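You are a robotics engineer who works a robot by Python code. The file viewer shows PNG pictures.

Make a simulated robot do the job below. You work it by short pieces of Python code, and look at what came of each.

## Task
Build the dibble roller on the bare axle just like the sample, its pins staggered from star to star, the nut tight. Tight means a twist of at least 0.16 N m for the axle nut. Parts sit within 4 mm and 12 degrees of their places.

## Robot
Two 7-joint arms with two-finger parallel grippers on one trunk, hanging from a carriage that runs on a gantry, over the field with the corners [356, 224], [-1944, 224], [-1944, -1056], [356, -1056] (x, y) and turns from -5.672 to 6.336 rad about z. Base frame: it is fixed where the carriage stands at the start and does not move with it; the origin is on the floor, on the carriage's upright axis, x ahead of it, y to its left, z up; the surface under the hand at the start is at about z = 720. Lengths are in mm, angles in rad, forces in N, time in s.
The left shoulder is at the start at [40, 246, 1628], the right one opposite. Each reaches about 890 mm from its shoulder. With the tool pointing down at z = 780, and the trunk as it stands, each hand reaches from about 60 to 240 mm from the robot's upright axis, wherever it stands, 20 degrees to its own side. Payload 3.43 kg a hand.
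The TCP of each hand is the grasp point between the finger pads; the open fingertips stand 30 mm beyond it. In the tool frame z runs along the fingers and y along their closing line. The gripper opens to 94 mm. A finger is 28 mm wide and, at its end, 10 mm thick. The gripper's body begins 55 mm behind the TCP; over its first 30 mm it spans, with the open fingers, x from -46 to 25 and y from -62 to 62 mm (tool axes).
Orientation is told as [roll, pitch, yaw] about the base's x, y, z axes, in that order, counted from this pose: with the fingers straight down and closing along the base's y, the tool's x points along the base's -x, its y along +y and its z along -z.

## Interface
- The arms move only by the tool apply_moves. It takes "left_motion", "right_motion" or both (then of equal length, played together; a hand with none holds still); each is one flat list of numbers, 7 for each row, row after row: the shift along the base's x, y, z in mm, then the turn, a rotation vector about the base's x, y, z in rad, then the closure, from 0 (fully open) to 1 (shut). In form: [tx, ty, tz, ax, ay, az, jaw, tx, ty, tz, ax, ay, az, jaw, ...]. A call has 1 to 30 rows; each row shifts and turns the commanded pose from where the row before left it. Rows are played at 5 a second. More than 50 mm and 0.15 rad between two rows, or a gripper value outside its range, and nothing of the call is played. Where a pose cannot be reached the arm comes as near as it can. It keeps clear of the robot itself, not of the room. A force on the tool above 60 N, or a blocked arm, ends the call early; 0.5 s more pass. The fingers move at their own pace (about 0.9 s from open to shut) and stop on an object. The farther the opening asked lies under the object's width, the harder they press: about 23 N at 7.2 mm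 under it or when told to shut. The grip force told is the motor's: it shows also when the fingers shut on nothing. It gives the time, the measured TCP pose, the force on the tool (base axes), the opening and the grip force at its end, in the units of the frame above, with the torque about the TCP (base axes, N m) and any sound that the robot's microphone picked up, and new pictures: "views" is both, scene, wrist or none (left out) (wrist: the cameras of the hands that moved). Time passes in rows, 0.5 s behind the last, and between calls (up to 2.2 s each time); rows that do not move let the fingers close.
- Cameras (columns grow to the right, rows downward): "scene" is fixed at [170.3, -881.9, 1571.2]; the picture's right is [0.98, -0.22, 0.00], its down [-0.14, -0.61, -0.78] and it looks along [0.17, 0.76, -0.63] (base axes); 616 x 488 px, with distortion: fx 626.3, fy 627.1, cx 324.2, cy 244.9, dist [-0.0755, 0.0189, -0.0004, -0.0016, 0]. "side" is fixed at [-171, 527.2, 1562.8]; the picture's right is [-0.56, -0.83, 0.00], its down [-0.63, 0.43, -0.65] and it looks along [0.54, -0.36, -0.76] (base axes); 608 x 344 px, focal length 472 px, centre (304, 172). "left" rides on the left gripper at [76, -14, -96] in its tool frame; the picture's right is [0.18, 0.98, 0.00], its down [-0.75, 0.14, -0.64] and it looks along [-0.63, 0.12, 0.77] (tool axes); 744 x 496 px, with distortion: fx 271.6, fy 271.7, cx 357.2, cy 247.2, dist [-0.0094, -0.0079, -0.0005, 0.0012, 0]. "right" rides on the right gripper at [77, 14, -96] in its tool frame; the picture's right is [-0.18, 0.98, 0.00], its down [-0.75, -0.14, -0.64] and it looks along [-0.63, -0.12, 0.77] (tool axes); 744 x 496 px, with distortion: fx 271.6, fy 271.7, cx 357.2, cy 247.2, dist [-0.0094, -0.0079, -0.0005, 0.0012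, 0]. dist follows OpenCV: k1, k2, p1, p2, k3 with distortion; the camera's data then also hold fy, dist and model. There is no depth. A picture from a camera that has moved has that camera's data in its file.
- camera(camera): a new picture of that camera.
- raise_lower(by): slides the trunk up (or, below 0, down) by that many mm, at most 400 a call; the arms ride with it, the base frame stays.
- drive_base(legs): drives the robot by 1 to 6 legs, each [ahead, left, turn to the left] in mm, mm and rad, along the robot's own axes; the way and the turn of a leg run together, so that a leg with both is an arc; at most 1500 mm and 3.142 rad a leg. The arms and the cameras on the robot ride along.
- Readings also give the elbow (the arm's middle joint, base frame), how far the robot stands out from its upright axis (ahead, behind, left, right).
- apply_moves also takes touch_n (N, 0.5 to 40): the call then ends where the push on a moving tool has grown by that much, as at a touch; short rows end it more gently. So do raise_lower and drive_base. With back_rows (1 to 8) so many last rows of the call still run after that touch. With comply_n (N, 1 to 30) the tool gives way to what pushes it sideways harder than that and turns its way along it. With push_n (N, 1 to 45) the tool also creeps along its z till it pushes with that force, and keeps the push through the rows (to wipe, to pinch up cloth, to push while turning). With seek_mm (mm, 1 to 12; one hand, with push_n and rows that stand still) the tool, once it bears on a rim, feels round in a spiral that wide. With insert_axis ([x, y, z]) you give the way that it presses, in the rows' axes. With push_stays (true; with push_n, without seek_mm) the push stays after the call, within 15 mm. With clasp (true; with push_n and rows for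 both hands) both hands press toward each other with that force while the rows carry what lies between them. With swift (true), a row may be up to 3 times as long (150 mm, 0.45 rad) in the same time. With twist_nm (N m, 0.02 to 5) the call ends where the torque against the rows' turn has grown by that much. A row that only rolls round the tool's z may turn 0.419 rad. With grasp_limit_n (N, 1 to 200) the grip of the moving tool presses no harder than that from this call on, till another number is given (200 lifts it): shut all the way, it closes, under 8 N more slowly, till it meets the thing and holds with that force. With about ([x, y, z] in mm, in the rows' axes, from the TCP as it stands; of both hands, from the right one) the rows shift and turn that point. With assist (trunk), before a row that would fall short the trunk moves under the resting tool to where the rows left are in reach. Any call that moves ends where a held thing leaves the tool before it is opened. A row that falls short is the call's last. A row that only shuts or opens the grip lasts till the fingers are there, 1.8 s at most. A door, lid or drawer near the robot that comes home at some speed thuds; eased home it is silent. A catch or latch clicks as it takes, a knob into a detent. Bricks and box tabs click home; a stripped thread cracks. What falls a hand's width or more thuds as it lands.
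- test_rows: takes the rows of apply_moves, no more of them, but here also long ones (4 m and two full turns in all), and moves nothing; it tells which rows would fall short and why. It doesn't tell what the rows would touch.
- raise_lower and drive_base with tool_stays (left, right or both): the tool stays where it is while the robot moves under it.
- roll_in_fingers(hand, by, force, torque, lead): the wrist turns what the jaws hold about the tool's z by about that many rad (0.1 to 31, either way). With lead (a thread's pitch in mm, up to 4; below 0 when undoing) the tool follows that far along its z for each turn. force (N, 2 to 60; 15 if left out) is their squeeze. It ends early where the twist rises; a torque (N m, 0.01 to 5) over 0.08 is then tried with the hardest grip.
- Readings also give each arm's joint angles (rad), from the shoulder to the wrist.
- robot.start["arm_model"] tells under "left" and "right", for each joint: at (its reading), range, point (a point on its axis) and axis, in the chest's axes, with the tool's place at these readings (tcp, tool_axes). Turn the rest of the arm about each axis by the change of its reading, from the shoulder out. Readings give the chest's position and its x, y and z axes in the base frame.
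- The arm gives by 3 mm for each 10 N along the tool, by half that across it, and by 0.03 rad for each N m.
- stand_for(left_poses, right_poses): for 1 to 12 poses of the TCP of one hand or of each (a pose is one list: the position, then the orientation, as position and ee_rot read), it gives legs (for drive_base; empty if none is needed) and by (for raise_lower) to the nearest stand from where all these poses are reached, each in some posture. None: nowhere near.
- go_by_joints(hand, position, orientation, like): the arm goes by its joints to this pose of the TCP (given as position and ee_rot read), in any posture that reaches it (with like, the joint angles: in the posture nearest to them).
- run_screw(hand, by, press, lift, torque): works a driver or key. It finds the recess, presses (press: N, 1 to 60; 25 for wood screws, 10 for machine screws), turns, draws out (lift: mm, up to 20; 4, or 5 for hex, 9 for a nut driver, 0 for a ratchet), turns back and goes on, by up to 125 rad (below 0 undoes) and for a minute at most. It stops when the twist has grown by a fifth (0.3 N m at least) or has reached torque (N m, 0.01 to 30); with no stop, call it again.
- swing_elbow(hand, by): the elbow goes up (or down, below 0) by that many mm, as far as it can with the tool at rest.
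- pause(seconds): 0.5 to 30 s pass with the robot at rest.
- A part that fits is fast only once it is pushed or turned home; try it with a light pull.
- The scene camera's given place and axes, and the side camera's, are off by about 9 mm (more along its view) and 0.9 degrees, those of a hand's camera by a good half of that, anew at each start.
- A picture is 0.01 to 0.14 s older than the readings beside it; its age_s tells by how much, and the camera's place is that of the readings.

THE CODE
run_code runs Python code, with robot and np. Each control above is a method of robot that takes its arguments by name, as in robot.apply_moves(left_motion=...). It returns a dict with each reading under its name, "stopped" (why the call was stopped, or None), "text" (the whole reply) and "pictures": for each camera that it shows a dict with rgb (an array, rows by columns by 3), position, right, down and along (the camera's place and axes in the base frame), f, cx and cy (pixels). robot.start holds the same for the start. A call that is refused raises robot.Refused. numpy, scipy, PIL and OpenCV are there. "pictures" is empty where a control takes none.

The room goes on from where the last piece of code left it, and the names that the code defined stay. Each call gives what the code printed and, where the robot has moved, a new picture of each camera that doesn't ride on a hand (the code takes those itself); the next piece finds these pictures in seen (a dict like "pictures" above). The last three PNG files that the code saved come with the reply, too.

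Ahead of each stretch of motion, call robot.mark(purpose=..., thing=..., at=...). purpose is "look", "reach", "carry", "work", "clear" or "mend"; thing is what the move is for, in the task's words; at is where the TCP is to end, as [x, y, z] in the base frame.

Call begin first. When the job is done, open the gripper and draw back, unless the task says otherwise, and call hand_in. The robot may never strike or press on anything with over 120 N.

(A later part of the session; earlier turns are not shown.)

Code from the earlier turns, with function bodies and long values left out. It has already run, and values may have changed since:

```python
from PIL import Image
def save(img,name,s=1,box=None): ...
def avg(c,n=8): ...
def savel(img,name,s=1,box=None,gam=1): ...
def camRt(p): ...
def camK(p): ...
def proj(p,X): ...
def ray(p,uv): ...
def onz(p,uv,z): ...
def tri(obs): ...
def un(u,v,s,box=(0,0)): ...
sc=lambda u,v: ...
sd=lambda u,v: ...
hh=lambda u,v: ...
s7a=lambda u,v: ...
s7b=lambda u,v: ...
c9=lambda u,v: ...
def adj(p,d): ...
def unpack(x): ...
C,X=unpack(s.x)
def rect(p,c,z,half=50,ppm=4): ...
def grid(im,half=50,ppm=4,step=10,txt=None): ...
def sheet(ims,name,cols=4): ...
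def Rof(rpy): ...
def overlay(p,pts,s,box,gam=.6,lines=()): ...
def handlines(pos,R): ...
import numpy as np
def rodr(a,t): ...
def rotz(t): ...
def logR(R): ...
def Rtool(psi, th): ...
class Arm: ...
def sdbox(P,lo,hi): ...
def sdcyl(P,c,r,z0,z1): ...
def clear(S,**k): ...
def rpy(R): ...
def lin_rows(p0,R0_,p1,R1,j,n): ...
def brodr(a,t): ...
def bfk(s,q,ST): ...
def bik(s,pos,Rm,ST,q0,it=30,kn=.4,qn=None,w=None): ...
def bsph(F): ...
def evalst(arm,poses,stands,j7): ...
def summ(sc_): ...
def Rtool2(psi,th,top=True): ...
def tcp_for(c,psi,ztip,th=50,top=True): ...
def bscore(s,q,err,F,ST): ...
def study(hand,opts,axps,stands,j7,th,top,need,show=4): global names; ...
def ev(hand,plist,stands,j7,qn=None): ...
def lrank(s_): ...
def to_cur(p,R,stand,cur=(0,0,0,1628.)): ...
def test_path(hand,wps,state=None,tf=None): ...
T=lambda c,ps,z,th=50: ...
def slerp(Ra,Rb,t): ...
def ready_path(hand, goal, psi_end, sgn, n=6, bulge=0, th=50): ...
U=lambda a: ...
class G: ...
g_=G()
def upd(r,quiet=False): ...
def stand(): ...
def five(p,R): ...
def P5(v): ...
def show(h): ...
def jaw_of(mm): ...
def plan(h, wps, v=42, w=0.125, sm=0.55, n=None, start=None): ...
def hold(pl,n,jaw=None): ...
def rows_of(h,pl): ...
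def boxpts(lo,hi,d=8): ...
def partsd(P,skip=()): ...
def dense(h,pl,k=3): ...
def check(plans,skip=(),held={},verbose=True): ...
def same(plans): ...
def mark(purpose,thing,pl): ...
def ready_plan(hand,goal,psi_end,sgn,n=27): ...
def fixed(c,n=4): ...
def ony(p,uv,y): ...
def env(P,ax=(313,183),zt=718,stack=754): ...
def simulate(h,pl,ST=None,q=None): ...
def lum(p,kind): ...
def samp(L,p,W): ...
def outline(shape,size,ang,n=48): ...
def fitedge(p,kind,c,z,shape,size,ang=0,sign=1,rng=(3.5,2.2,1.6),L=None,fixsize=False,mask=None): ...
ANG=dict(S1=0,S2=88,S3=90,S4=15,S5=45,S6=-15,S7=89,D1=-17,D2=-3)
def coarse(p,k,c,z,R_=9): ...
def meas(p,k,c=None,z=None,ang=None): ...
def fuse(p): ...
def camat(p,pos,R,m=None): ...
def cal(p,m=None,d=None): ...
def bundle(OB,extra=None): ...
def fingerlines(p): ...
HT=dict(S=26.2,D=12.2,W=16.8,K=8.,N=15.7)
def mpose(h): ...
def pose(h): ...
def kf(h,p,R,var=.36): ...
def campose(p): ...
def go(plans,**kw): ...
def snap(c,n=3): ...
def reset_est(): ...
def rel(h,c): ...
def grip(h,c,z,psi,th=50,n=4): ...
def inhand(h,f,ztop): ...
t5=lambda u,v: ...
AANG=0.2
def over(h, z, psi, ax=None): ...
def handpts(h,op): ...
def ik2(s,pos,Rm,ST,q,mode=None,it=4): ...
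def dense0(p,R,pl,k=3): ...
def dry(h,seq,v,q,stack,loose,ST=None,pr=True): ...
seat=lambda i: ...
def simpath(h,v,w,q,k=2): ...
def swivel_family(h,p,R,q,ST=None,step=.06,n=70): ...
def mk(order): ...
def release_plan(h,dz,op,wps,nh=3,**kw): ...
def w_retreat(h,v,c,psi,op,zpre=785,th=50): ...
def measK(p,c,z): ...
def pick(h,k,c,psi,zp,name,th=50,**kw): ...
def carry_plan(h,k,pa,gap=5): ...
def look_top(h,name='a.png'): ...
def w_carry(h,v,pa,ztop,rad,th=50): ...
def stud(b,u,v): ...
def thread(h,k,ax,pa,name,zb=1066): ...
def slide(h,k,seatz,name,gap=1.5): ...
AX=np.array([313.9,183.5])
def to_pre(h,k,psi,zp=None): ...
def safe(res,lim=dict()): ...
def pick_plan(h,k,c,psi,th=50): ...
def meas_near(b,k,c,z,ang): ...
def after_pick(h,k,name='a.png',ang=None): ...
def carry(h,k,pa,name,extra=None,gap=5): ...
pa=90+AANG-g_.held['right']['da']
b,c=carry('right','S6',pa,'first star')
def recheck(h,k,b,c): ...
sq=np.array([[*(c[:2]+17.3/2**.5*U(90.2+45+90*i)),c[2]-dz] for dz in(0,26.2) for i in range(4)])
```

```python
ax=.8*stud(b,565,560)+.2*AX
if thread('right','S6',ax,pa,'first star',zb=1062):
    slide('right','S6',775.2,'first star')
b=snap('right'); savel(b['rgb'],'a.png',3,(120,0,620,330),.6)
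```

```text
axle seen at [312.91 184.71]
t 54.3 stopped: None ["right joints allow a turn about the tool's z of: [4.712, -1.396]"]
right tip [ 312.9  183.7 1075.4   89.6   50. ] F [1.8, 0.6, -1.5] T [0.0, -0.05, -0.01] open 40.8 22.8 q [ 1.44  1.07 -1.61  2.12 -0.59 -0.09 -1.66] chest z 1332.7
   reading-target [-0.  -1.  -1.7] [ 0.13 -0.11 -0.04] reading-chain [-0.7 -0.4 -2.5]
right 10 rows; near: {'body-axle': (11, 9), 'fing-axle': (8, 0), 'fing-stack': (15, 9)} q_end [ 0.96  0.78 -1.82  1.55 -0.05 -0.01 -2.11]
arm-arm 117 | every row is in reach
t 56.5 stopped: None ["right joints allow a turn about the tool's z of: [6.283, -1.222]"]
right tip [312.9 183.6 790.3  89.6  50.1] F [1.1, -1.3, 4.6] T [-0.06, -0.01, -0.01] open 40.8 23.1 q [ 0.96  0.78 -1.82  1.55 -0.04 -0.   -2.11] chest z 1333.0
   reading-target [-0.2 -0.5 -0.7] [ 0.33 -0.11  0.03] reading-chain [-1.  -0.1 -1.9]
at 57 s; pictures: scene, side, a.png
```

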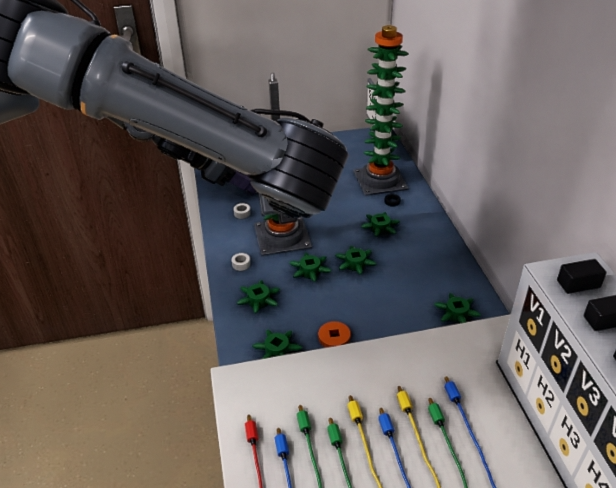

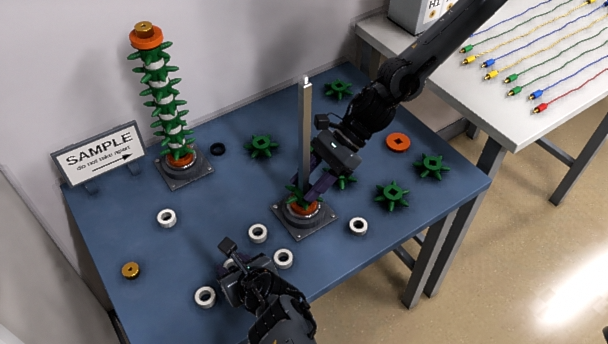

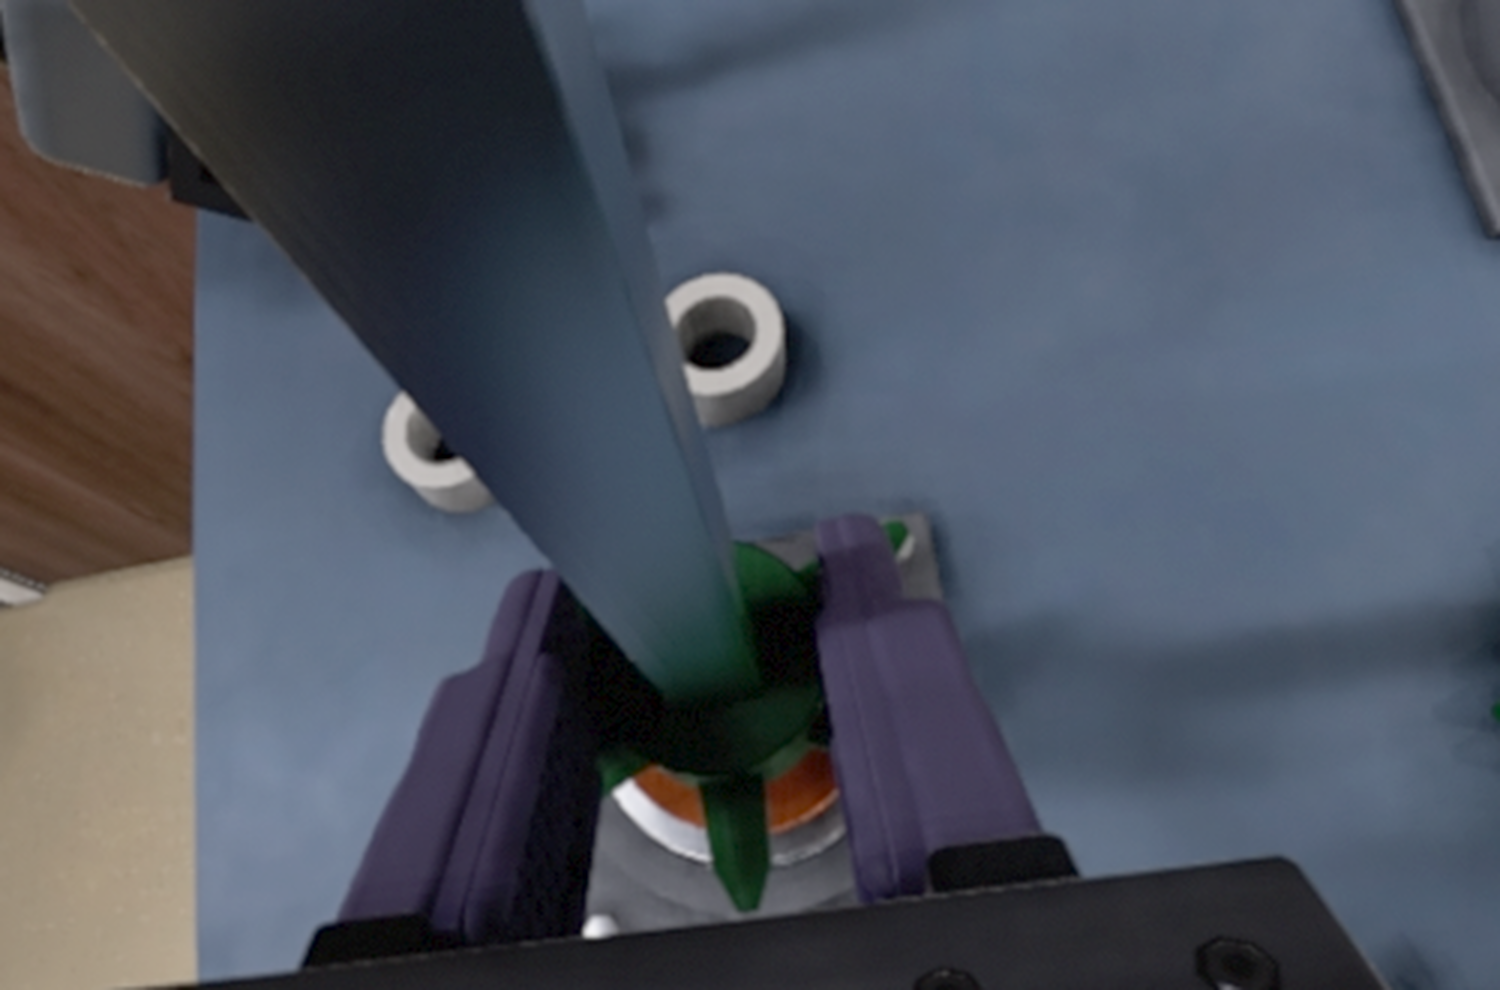

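```python
def w_retreat(h,v,c,psi,op,zpre=785,th=50):
    pa=v[3]; z=v[2]; c=np.array(c[:2]); side=np.sign((c-AX)@U(pa+90)); fw=(c-AX)@U(pa); lat=abs((c-AX)@U(pa+90))
    w=[[*(AX-64*U(pa)),z+42,pa,v[4]]]
    if fw>-60: w.append([*(AX-55*U(pa)+side*min(120,max(lat,100))*U(pa+90)),max(zpre+5,z+25-.25*max(0,z-zpre)),pa+(psi-pa)*.4,th,op])
    elif z>860: w.append([*(AX-120*U(pa)+side*min(50,lat*.4)*U(pa+90)),max(zpre+5,z+10-.2*max(0,z-zpre)),pa+(psi-pa)*.3,th,op])
    w.append([*c,zpre,psi,th,op]); return w
def swap(hr,op,knext,psi,hc,kc,pa,name,delay=3,lim={},run=True):
    pl={hr:release_plan(hr,0,op,to_pre(hr,knext,psi))}
    pp,hd=carry_plan(hc,kc,pa); pl[hc]=[(*pose(hc),1.)]*delay+pp; pl=same(pl)
    ok,res,aa=check(pl,skip=[knext],held={hr:(g_.s[hr+'_opening'],0,-1000),hc:hd})
    if ok and safe(res,{'fing-axle':3,**lim}) and aa>25 and run:
        mark('carry',name,pl[hc]); go(pl); g_.pre=snap(hr); savel(g_.pre['rgb'],'b.png',2,(160,80,560,330),.7); return look_top(hc)
    print('NOT PLAYED'); return None,None
g_.stack=802.5
b,c=swap('right',62,'S1',59.5,'left','W4',-30,'first spacer')
```

```text
left 17 rows; near: {'body-table': (34, 0), 'fing-axle': (7, 16), 'fing-table': (2, 0), 'fing-parts': (19, 2), 'held-axle': (5, 16)} q_end [ 1.25  0.44 -1.27  1.91 -0.92 -0.44 -1.49]
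right 17 rows; near: {'body-axle': (12, 2), 'fing-axle': (8, 0), 'fing-stack': (-12, 0)} q_end [ 0.93  0.59 -1.68  0.96 -0.02  0.02 -1.81]
arm-arm 113 | every row is in reach
t 61.6 stopped: None ["left joints allow a turn about the tool's z of: [2.094, -4.712]", "right joints allow a turn about the tool's z of: [6.283, -1.745]"]
right tip [528.  164.2 761.1  59.5  49.6] F [0.4, 0.1, -0.3] T [-0.01, 0.03, -0.02] open 61.8 0.0 q [ 0.91  0.58 -1.65  0.95 -0.04  0.02 -1.83] chest z 1332.9
   reading-target [-0.2  2.7 -2.6] [-0.25  0.32  0.01] reading-chain [0. 0. 0.]
left tip [ 312.8  184.6 1102.5  -29.9   50. ] F [-0.6, -0.3, -0.5] T [-0.01, 0.0, -0.04] open 35.9 23.0 q [ 1.24  0.44 -1.25  1.92 -0.93 -0.45 -1.49] chest z 1332.9
   reading-target [-2.2  1.3 -0.8] [ 0.12 -0.16  0.22] reading-chain [-1.8  1.3 -1.9]
part middle [ 312.97  184.29 1117.06] tip [ 312.62  184.95 1102.78  -29.86   50.02]
at 62 s; pictures: scene, side, b.png, a.png
```

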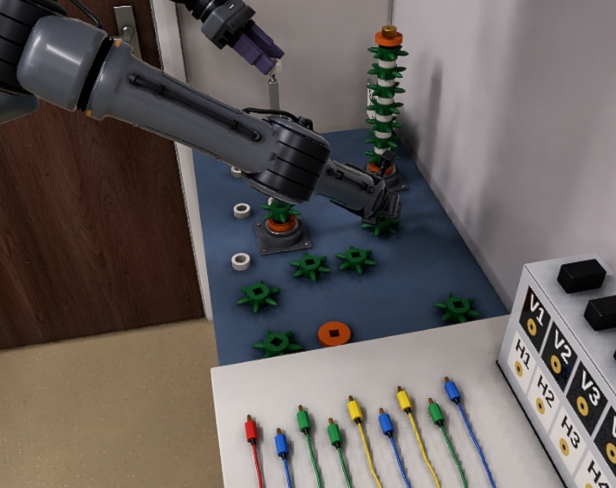

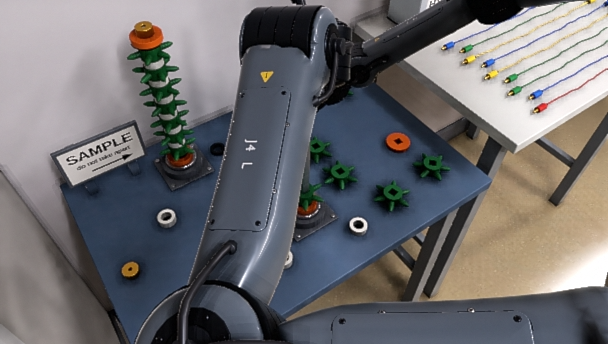

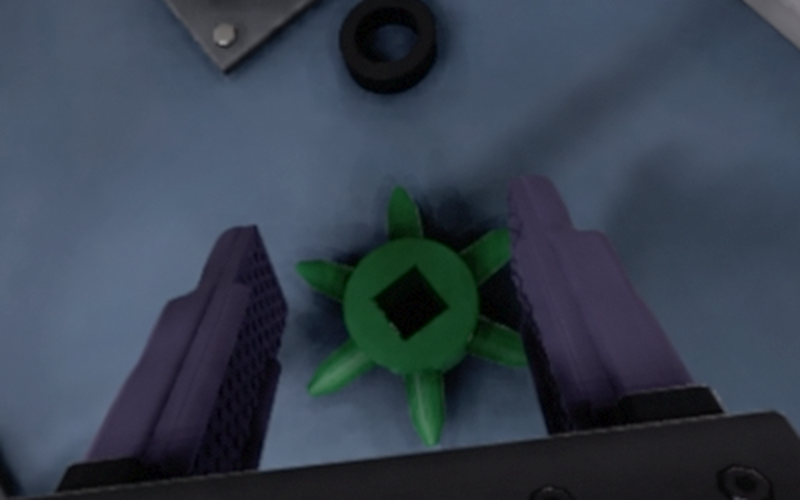

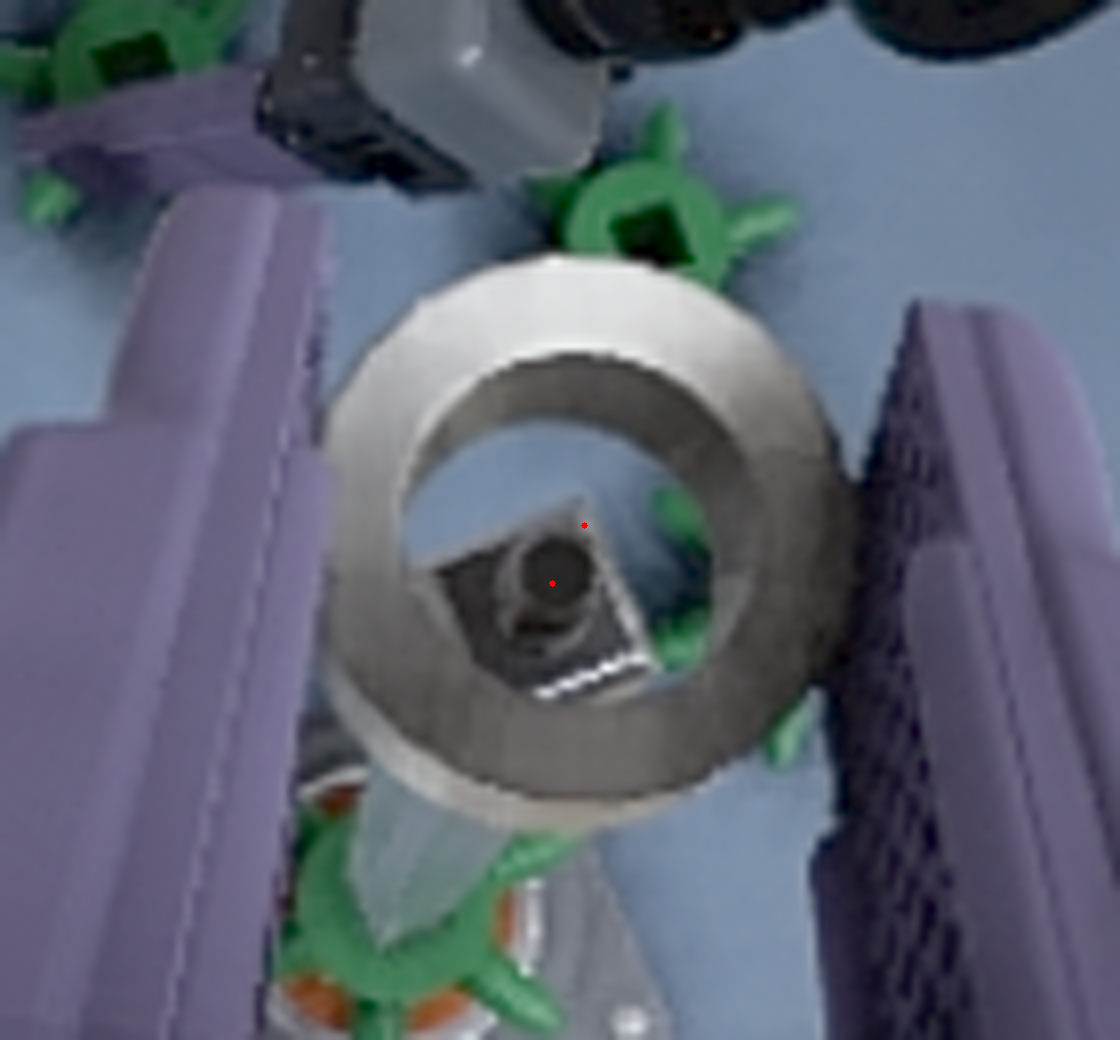

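```python
def slide_pick(h,k,seatz,name,h2=None,k2=None,psi2=None,gap=1.2):
    H=g_.held[h]; dz=HT[k[0]]-H['top']; v=five(*pose(h)); rad=dict(S=44,D=29,W=19,K=19)[k[0]]
    pl={h:plan(h,[np.r_[v[:2],seatz+dz+gap,v[3:]]],v=33)}; hd={h:(g_.s[h+'_opening'],rad,dz)}
    if h2:
        f=meas_near(g_.pre,k2,X[k2][:2],X[k2][2],ANG.get(k2,0)); print(k2,'seen',(f['c']-X[k2][:2]).round(1),round(f['ang'],1),round(f['size'],1),f['n']); assert f['n']>=30
        if k2[0]=='S': psi2=f['ang']+60*round((psi2-f['ang'])/60); ANG[k2]=f['ang']
        pl[h2]=pick_plan(h2,k2,f['c'],psi2); hd[h2]=(36,0,-1000)
    pl=same(pl); ok,res,aa=check(pl,skip=[k2],held=hd)
    if not(ok and safe(res,{'fing-axle':3}) and aa>20): print('NOT PLAYED'); return False
    mark('carry',name,pl[h]); r=go(pl); print('part bottom at',round(five(*pose(h))[2]-dz,1))
    if h2: after_pick(h2,k2,'b.png')
    bb=snap(h); savel(bb['rgb'],'a.png',3,(200,100,520,330),.6)
    return r['stopped'] is None
ax=.85*stud(b,556,573)+.15*AX
if thread('left','W4',ax,-30,'first spacer'):
    slide_pick('left','W4',802.5,'first spacer','right','S1',59.5)
```

```text
axle seen at [314.48 182.91]
t 63.6 stopped: stopped in row 7 (left hand): the force on the tool changed by as much as was asked; the commanded pose now lies on the row's line, as far along as the tool got ["left joints allow a turn about the tool's z of: [2.094, -4.887]", "stopped in row 7 (left hand): the force on the tool changed by as much as was asked; the commanded pose now lies on the row's line, as far along as the tool got"]
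left tip [ 314.6  184.7 1082.6  -30.3   50.1] F [0.3, 0.3, 0.5] T [0.03, -0.01, 0.01] open 35.9 22.7 q [ 1.21  0.44 -1.28  1.89 -0.88 -0.46 -1.55] chest z 1332.8
   reading-target [ 0.6  1.2 14.1] [-0.1  -0.1  -0.33] reading-chain [0. 0. 0.]
at 64 s; pictures: scene, side
```

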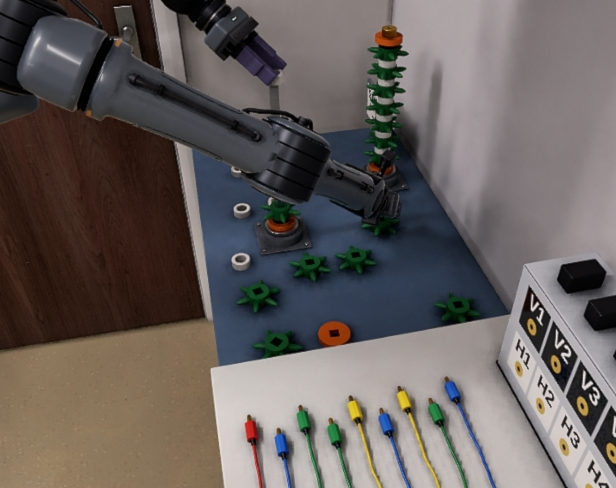

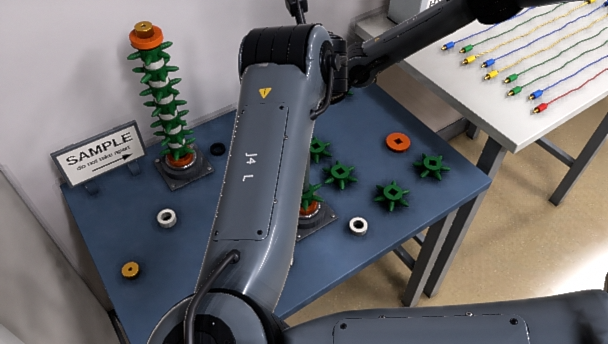

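```python
b,c=look_top('left'); f=recheck('left','W4',b,c)
H=g_.held['left']
a_=np.linspace(0,6.283,40)
circ=lambda c,r,z:np.c_[c[0]+r*np.cos(a_),c[1]+r*np.sin(a_),np.full(40,z)]
Image.fromarray(overlay(b,[[*AX,1095.3],c],14,(310,185,395,270),.6,[circ(c,12,c[2]),circ(c,12,c[2]-16.8),circ(c,18.8,c[2])])).save('b.png')
```

```text
part middle [ 315.66  184.34 1096.52] tip [ 315.31  184.97 1082.24  -30.24   50.11]
shift in hand [ 0.14 -0.13] turn 30.32 size 23.56 square at -0.0
at 64 s; pictures: a.png, b.png
```

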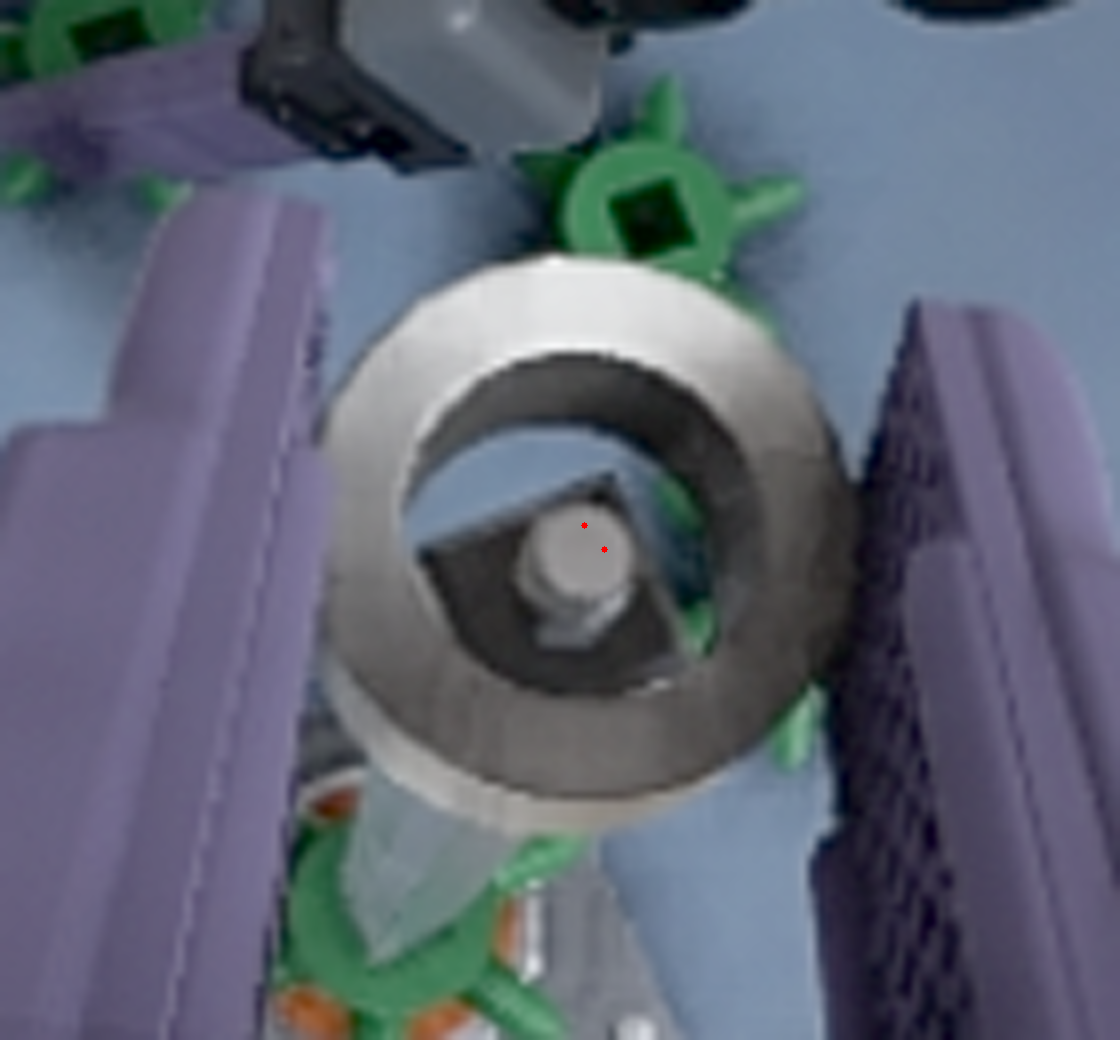

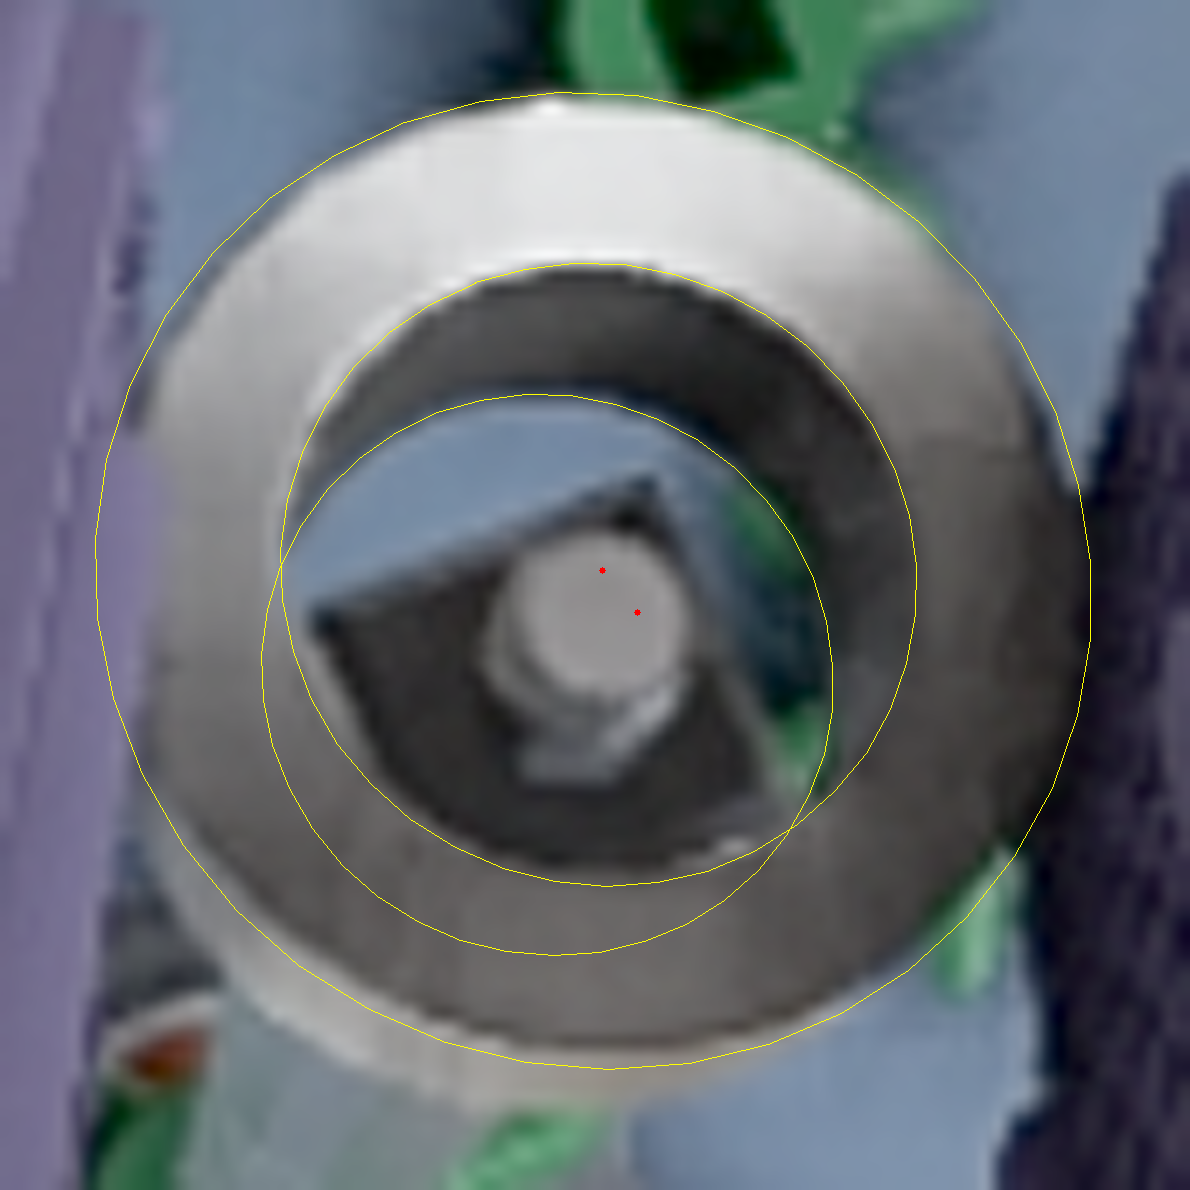

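```python
ax=onz(b,[un(598,612,14,(310,185))],1095.3)[0][:2]; ax2=onz(b,[un(548,712,14,(310,185))],1080.)[0][:2]; print(ax,ax2,c)
def thread2(h,k,ax,pa,name,zb=1066,lift=0):
    H=g_.held[h]; dz=HT[k[0]]-H['top']; v=five(*pose(h)); o=over(h,v[2],pa,ax); z0=v[2]-dz
    pp=[(*P5(np.r_[o[:2],z+dz,o[3:]]),1.) for z in [z0+lift]+list(np.linspace(z0-2,zb,max(3,int((z0-zb)/4.5)+1)))]
    mark('carry',name,pp); r=go({h:pp},touch_n=12); return r['stopped'] is None
ok=thread2('left','W4',(ax+ax2)/2,-30,'first spacer',lift=.5)
if ok: slide_pick('left','W4',802.5,'first spacer','right','S1',59.5)
else: b,c=look_top('left')
```

```text
[314.45 184.87] [314.04 185.18] [ 315.66  184.34 1096.52]
t 65.1 stopped: None ["left joints allow a turn about the tool's z of: [2.094, -4.887]"]
left tip [ 313.8  184.8 1068.9  -29.9   50.1] F [-1.1, 1.3, 0.5] T [-0.02, 0.03, 0.02] open 35.9 22.9 q [ 1.18  0.45 -1.29  1.89 -0.85 -0.48 -1.58] chest z 1332.9
   reading-target [-0.4 -2.6  1. ] [ 0.   -0.22  0.36] reading-chain [ 0.3 -2.3  0.6]
S1 seen [0.7 0.2] -0.3 17.2 45
left 10 rows; near: {'body-axle': (12, 4), 'fing-axle': (6, 9), 'fing-stack': (4, 9)} q_end [ 0.83  0.35 -1.57  1.4  -0.23 -0.3  -2.15]
right 10 rows; near: {'fing-table': (14, 9), 'body-parts': (26, 2)} q_end [ 0.87  0.5  -1.65  0.78  0.    0.1  -1.84]
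arm-arm 110 | every row is in reach
t 67.5 stopped: None ["left joints allow a turn about the tool's z of: [1.571, -3.665]", "right joints allow a turn about the tool's z of: [6.283, -1.92]"]
left tip [313.4 184.2 806.  -29.9  50.1] F [0.2, 1.6, 0.2] T [0.03, 0.05, 0.03] open 35.9 22.9 q [ 0.83  0.35 -1.57  1.4  -0.22 -0.3  -2.15] chest z 1332.9
   reading-target [-1.1 -1.6 -0.5] [-0.03 -0.12  0.03] reading-chain [-0.6 -2.2 -0.5]
right tip [529.5 162.1 734.   59.6  50. ] F [0.0, 0.2, 0.0] T [-0.01, 0.02, -0.03] open 40.5 23.1 q [ 0.87  0.5  -1.65  0.79 -0.    0.09 -1.84] chest z 1332.9
   reading-target [ 0.2 -0.8  0.5] [-0.12 -0.02 -0.15] reading-chain [ 0.1 -2.2  1.1]
part bottom at 803.5
S1 rel [-1.92 -0.23] ang 0.39 size 17.05 37
in hand {'c': array([-6.38,  0.24, 21.09]), 'up': array([ 0.77,  0.  , -0.64]), 'da': np.float64(-59.20672379358471), 'top': np.float64(11.56875132487221)}
at 67 s; pictures: scene, side, b.png, a.png
```

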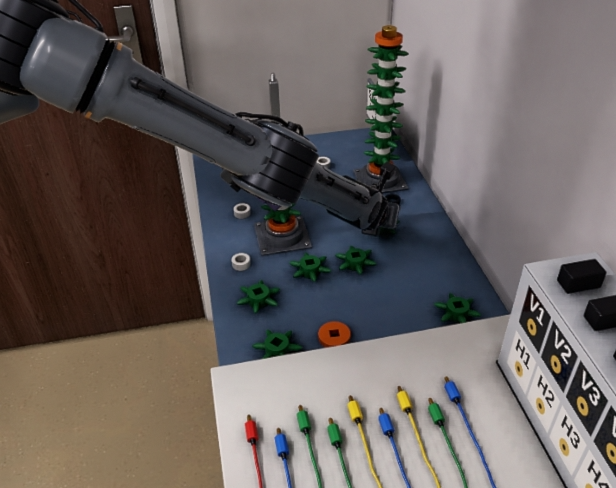

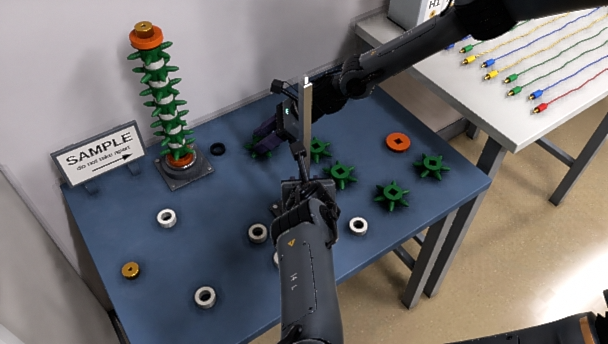

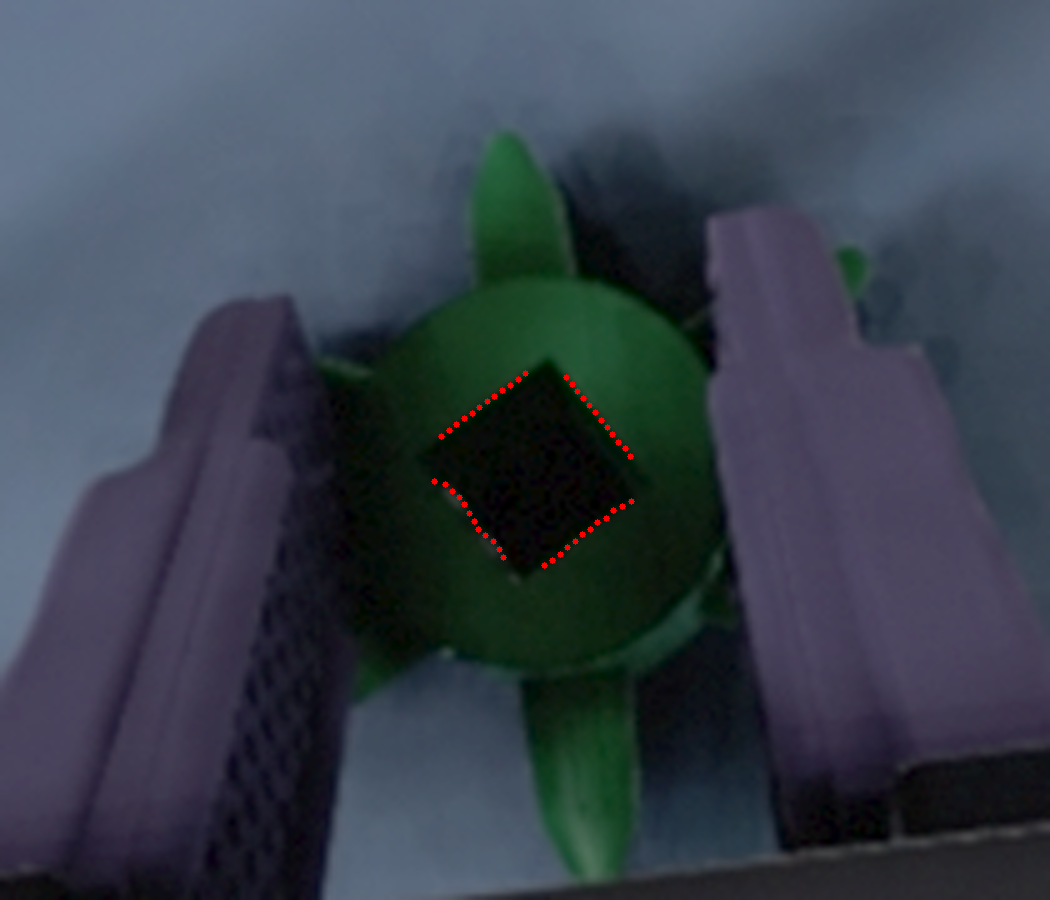

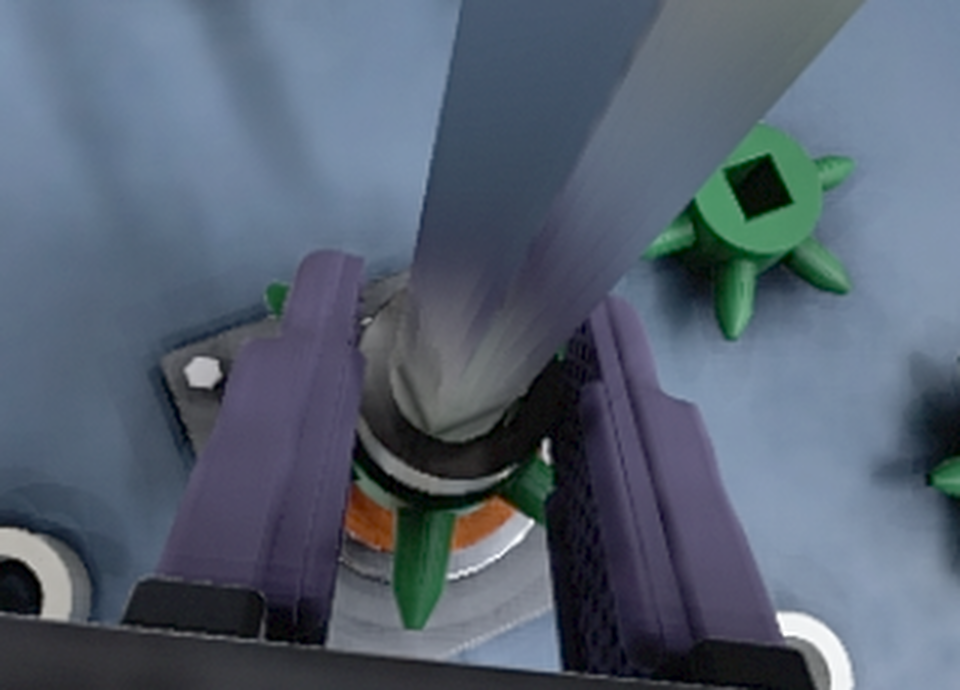

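```python
g_.stack=819.3
pa=AANG-g_.held['right']['da']; print(pa)
b,c=swap('left',54,'W5',3,'right','S1',pa,'second star')
```

```text
59.40672379358471
left 17 rows; near: {'body-axle': (13, 2), 'fing-axle': (6, 0), 'fing-stack': (-13, 2), 'fing-table': (33, 16)} q_end [ 0.69  0.67 -1.48  1.35  0.04 -0.31 -1.99]
right 17 rows; near: {'fing-axle': (20, 16), 'fing-table': (14, 0), 'body-parts': (27, 2), 'held-axle': (5, 16)} q_end [ 1.43  0.93 -1.43  2.3  -0.97 -0.65 -0.96]
arm-arm 110 | every row is in reach
t 71.8 stopped: None ["left joints allow a turn about the tool's z of: [1.745, -4.887]", "right joints allow a turn about the tool's z of: [4.014, -2.094]"]
left tip [251.6 450.8 752.5   3.   50. ] F [0.0, -0.6, -0.5] T [0.0, 0.0, 0.01] open 53.9 0.1 q [ 0.68  0.66 -1.48  1.33  0.04 -0.3  -2.  ] chest z 1336.5
   reading-target [ 0.2 -2.2 -0.1] [-0.26  0.08 -0.01] reading-chain [-0.  -3.3 -0.2]
right tip [ 314.1  184.9 1115.1   59.4   50. ] F [-0.9, -0.6, -0.9] T [-0.01, 0.0, -0.02] open 40.5 22.5 q [ 1.42  0.93 -1.41  2.3  -0.98 -0.65 -0.96] chest z 1336.5
   reading-target [-1.5 -0.9  0.6] [-0.16 -0.08  0.04] reading-chain [-1.7 -2.5  1.7]
part middle [ 313.24  183.5  1127.17] tip [ 314.02  185.27 1115.6    59.42   49.95]
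at 72 s; pictures: scene, side, b.png, a.png
```

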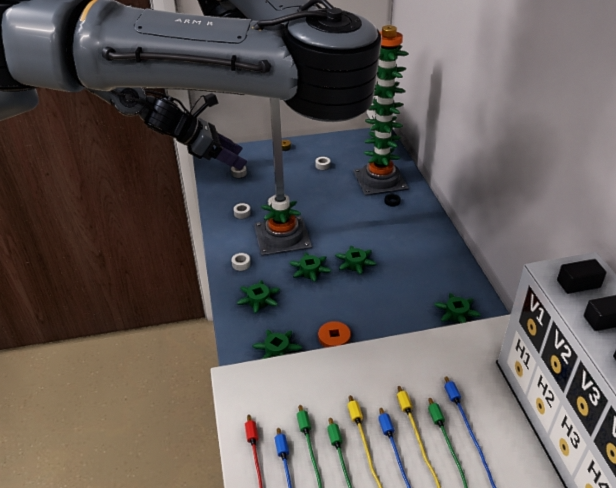

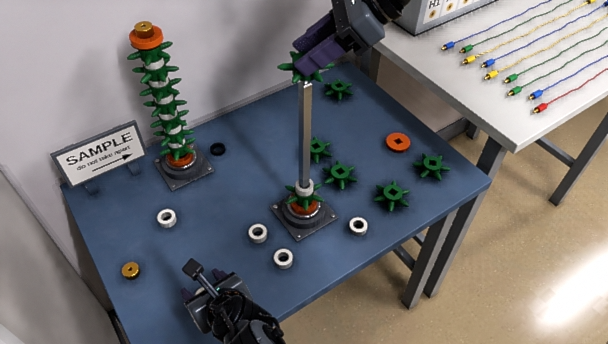

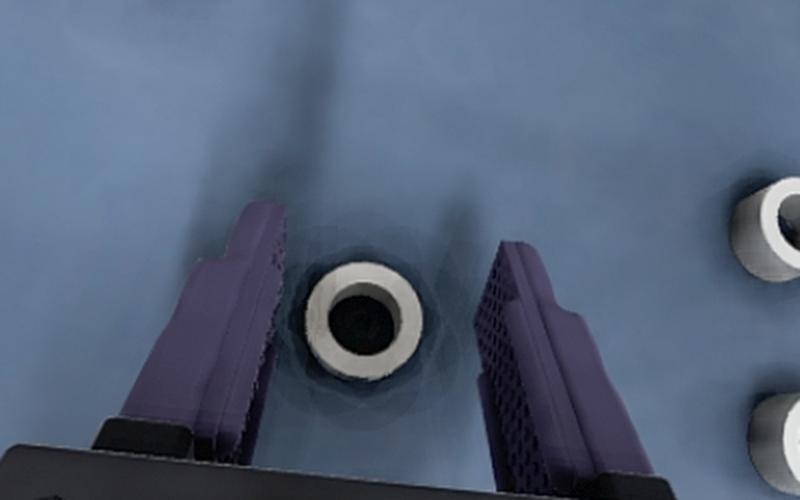

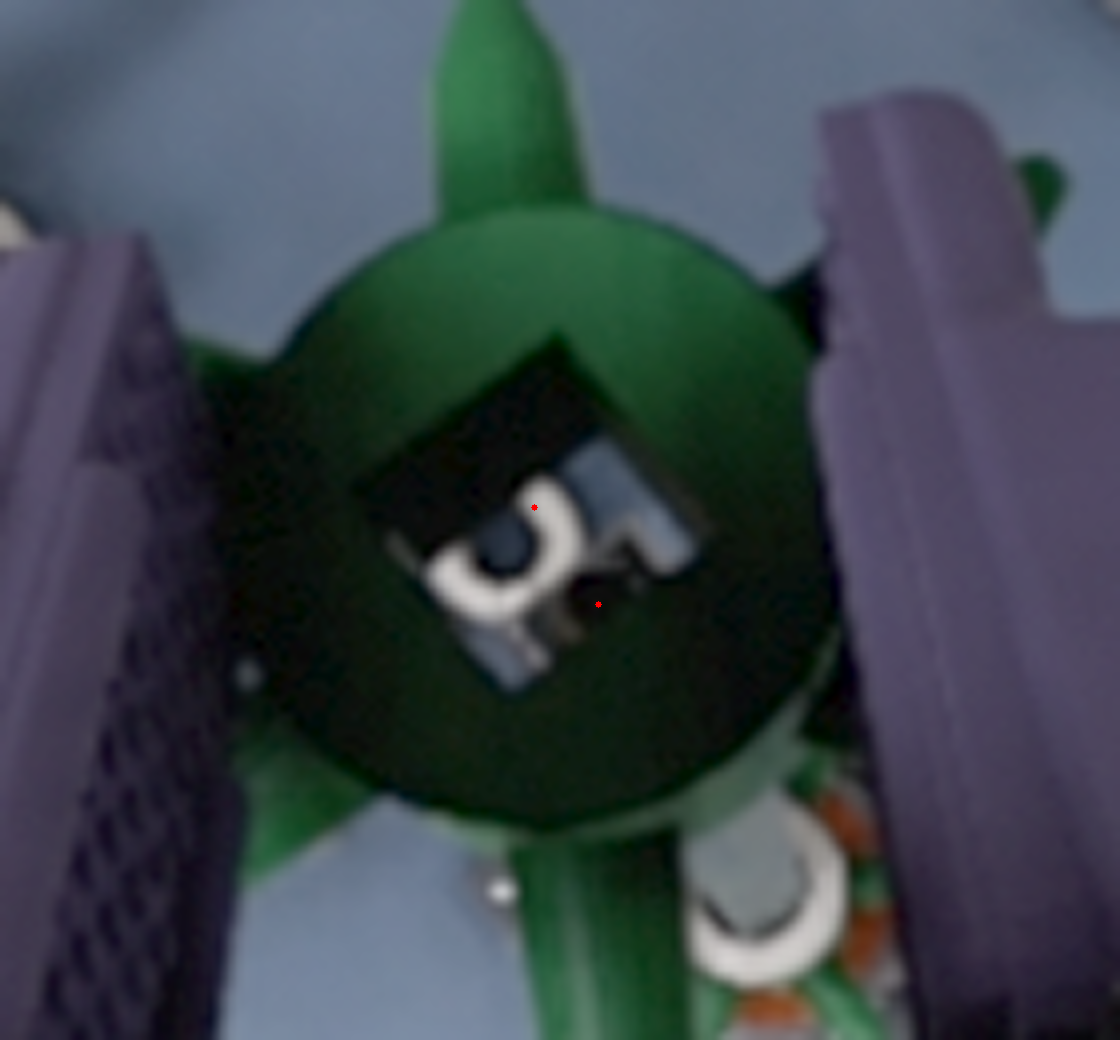

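```python
def dip(h,k,ax,pa,name,zb=1083):
    H=g_.held[h]; dz=HT[k[0]]-H['top']; v=five(*pose(h)); o=over(h,v[2],pa,ax); z0=v[2]-dz
    pp=[(*P5(np.r_[o[:2],z+dz,o[3:]]),1.) for z in np.linspace(z0-4,zb,4)]
    mark('carry',name,pp); r=go({h:pp},touch_n=10); return look_top(h)
ax=stud(b,601,603)
b,c=dip('right','S1',ax,pa,'second star')
```

```text
axle seen at [314.09 183.42]
t 73.1 stopped: None ["right joints allow a turn about the tool's z of: [4.189, -1.92]"]
right tip [ 315.   185.2 1097.2   59.4   50.1] F [0.4, -0.7, 0.0] T [-0.01, 0.0, 0.01] open 40.5 22.5 q [ 1.36  0.94 -1.43  2.28 -0.88 -0.69 -1.06] chest z 1336.3
   reading-target [ 0.7 -0.2 -1.8] [ 0.33 -0.15  0.14] reading-chain [-0.2 -1.7 -0. ]
part middle [ 314.25  183.58 1108.52] tip [ 315.03  185.39 1096.95   59.45   50.13]
at 73 s; pictures: scene, side, a.png
```

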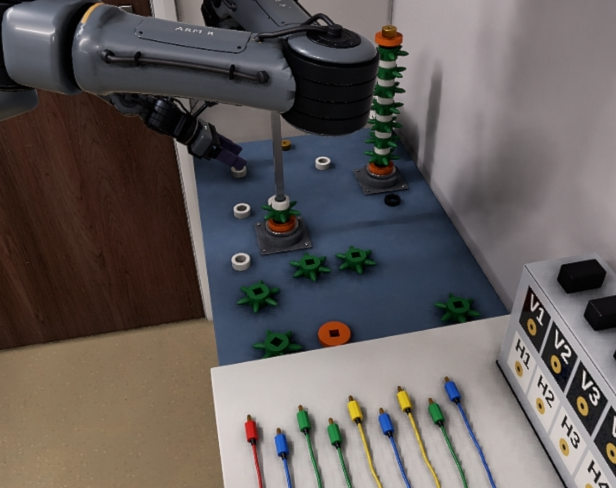

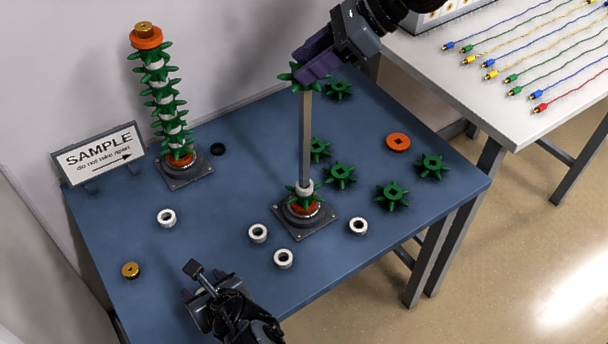

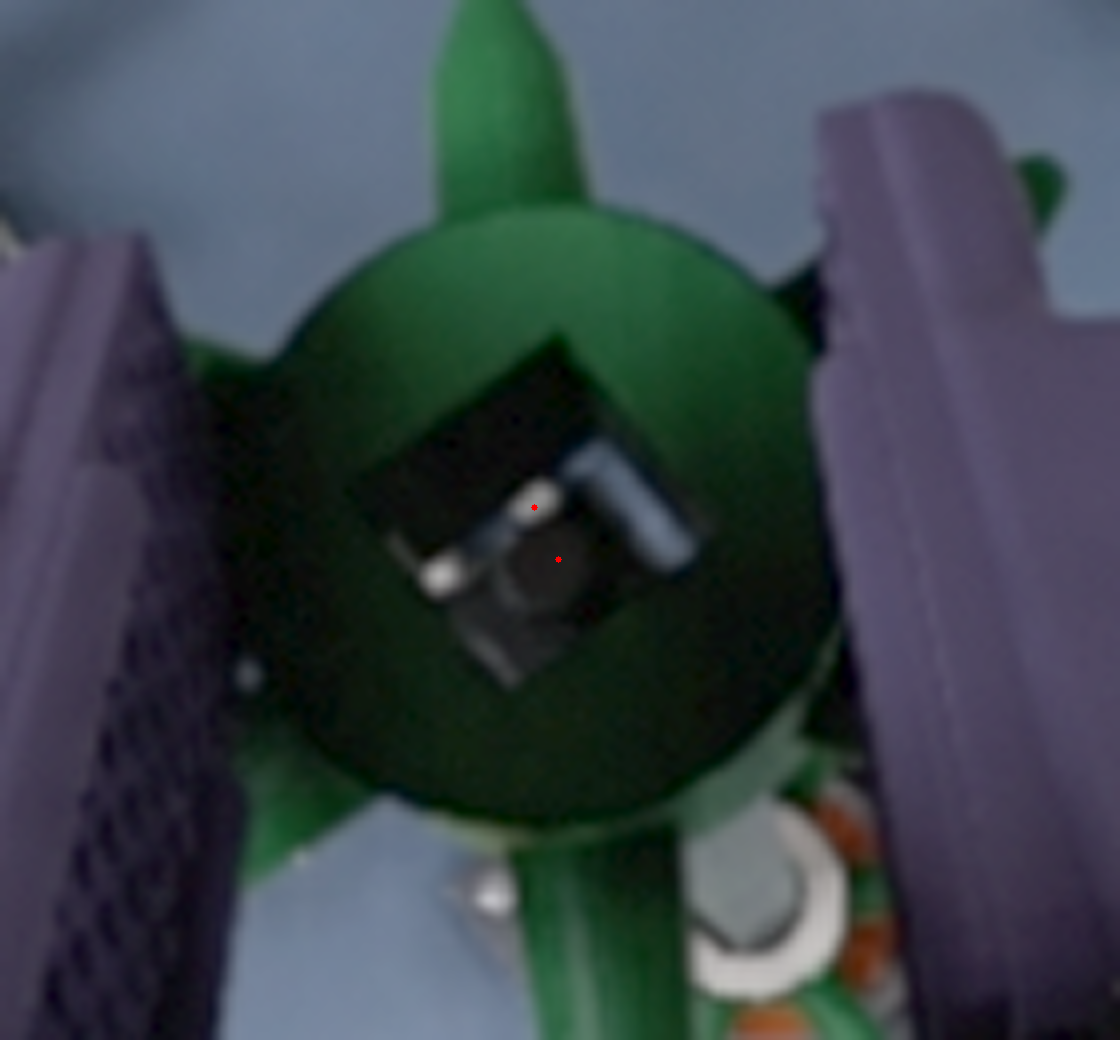

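```python
ax=stud(b,548,566)
ok=thread2('right','S1',ax,pa,'second star',zb=1064)
if ok: slide_pick('right','S1',819.3,'second star','left','W5',3)
else: b,c=look_top('right')
```

```text
axle seen at [313.04 183.56]
t 75.5 stopped: None ["right joints allow a turn about the tool's z of: [4.189, -1.92]"]
right tip [ 313.6  185.3 1078.5   59.4   50.1] F [1.5, -0.3, -0.8] T [-0.05, -0.06, 0.01] open 40.5 23.2 q [ 1.31  0.95 -1.45  2.28 -0.82 -0.72 -1.12] chest z 1336.3
   reading-target [-1.1 -0.1 -0.5] [ 0.21 -0.13  0.16] reading-chain [-1.8 -1.5  0.5]
W5 seen [-0.7  0.8] -0.0 23.6 48
left 9 rows; near: {'fing-table': (2, 2)} q_end [ 0.66  0.6  -1.49  1.21  0.08 -0.24 -2.01]
right 9 rows; near: {'body-axle': (10, 8), 'fing-axle': (8, 8), 'fing-stack': (16, 8)} q_end [ 0.88  0.8  -1.77  1.82  0.14 -0.63 -1.89]
arm-arm 189 | every row is in reach
t 77.7 stopped: None ["left joints allow a turn about the tool's z of: [1.745, -4.887]", "right joints allow a turn about the tool's z of: [6.283, -1.571]"]
right tip [314.2 185.5 835.3  59.4  50.1] F [2.5, 2.0, -0.9] T [0.04, -0.07, 0.0] open 40.5 22.5 q [ 0.89  0.81 -1.77  1.83  0.14 -0.64 -1.9 ] chest z 1332.4
   reading-target [1.8 0.4 0.5] [ 0.13 -0.29  0.02] reading-chain [ 0.9 -1.   1.5]
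left tip [250.9 452.6 722.5   2.9  50. ] F [0.3, -0.3, 0.0] T [-0.02, 0.0, -0.03] open 33.8 23.0 q [ 0.66  0.61 -1.49  1.22  0.08 -0.25 -2.02] chest z 1332.4
   reading-target [ 1.5  0.8 -0. ] [ 0.23 -0.12 -0.24] reading-chain [ 1.6 -1.6 -0.3]
part bottom at 820.7
W5 rel [ 0.76 -0.4 ] ang -0.0 size 23.74 41
in hand {'c': array([-2.99,  0.38, 21.77]), 'up': array([ 0.77, -0.  , -0.64]), 'da': np.float64(-2.921464017550643), 'top': np.float64(13.721706856040782)}
at 78 s; pictures: scene, side, b.png, a.png
```

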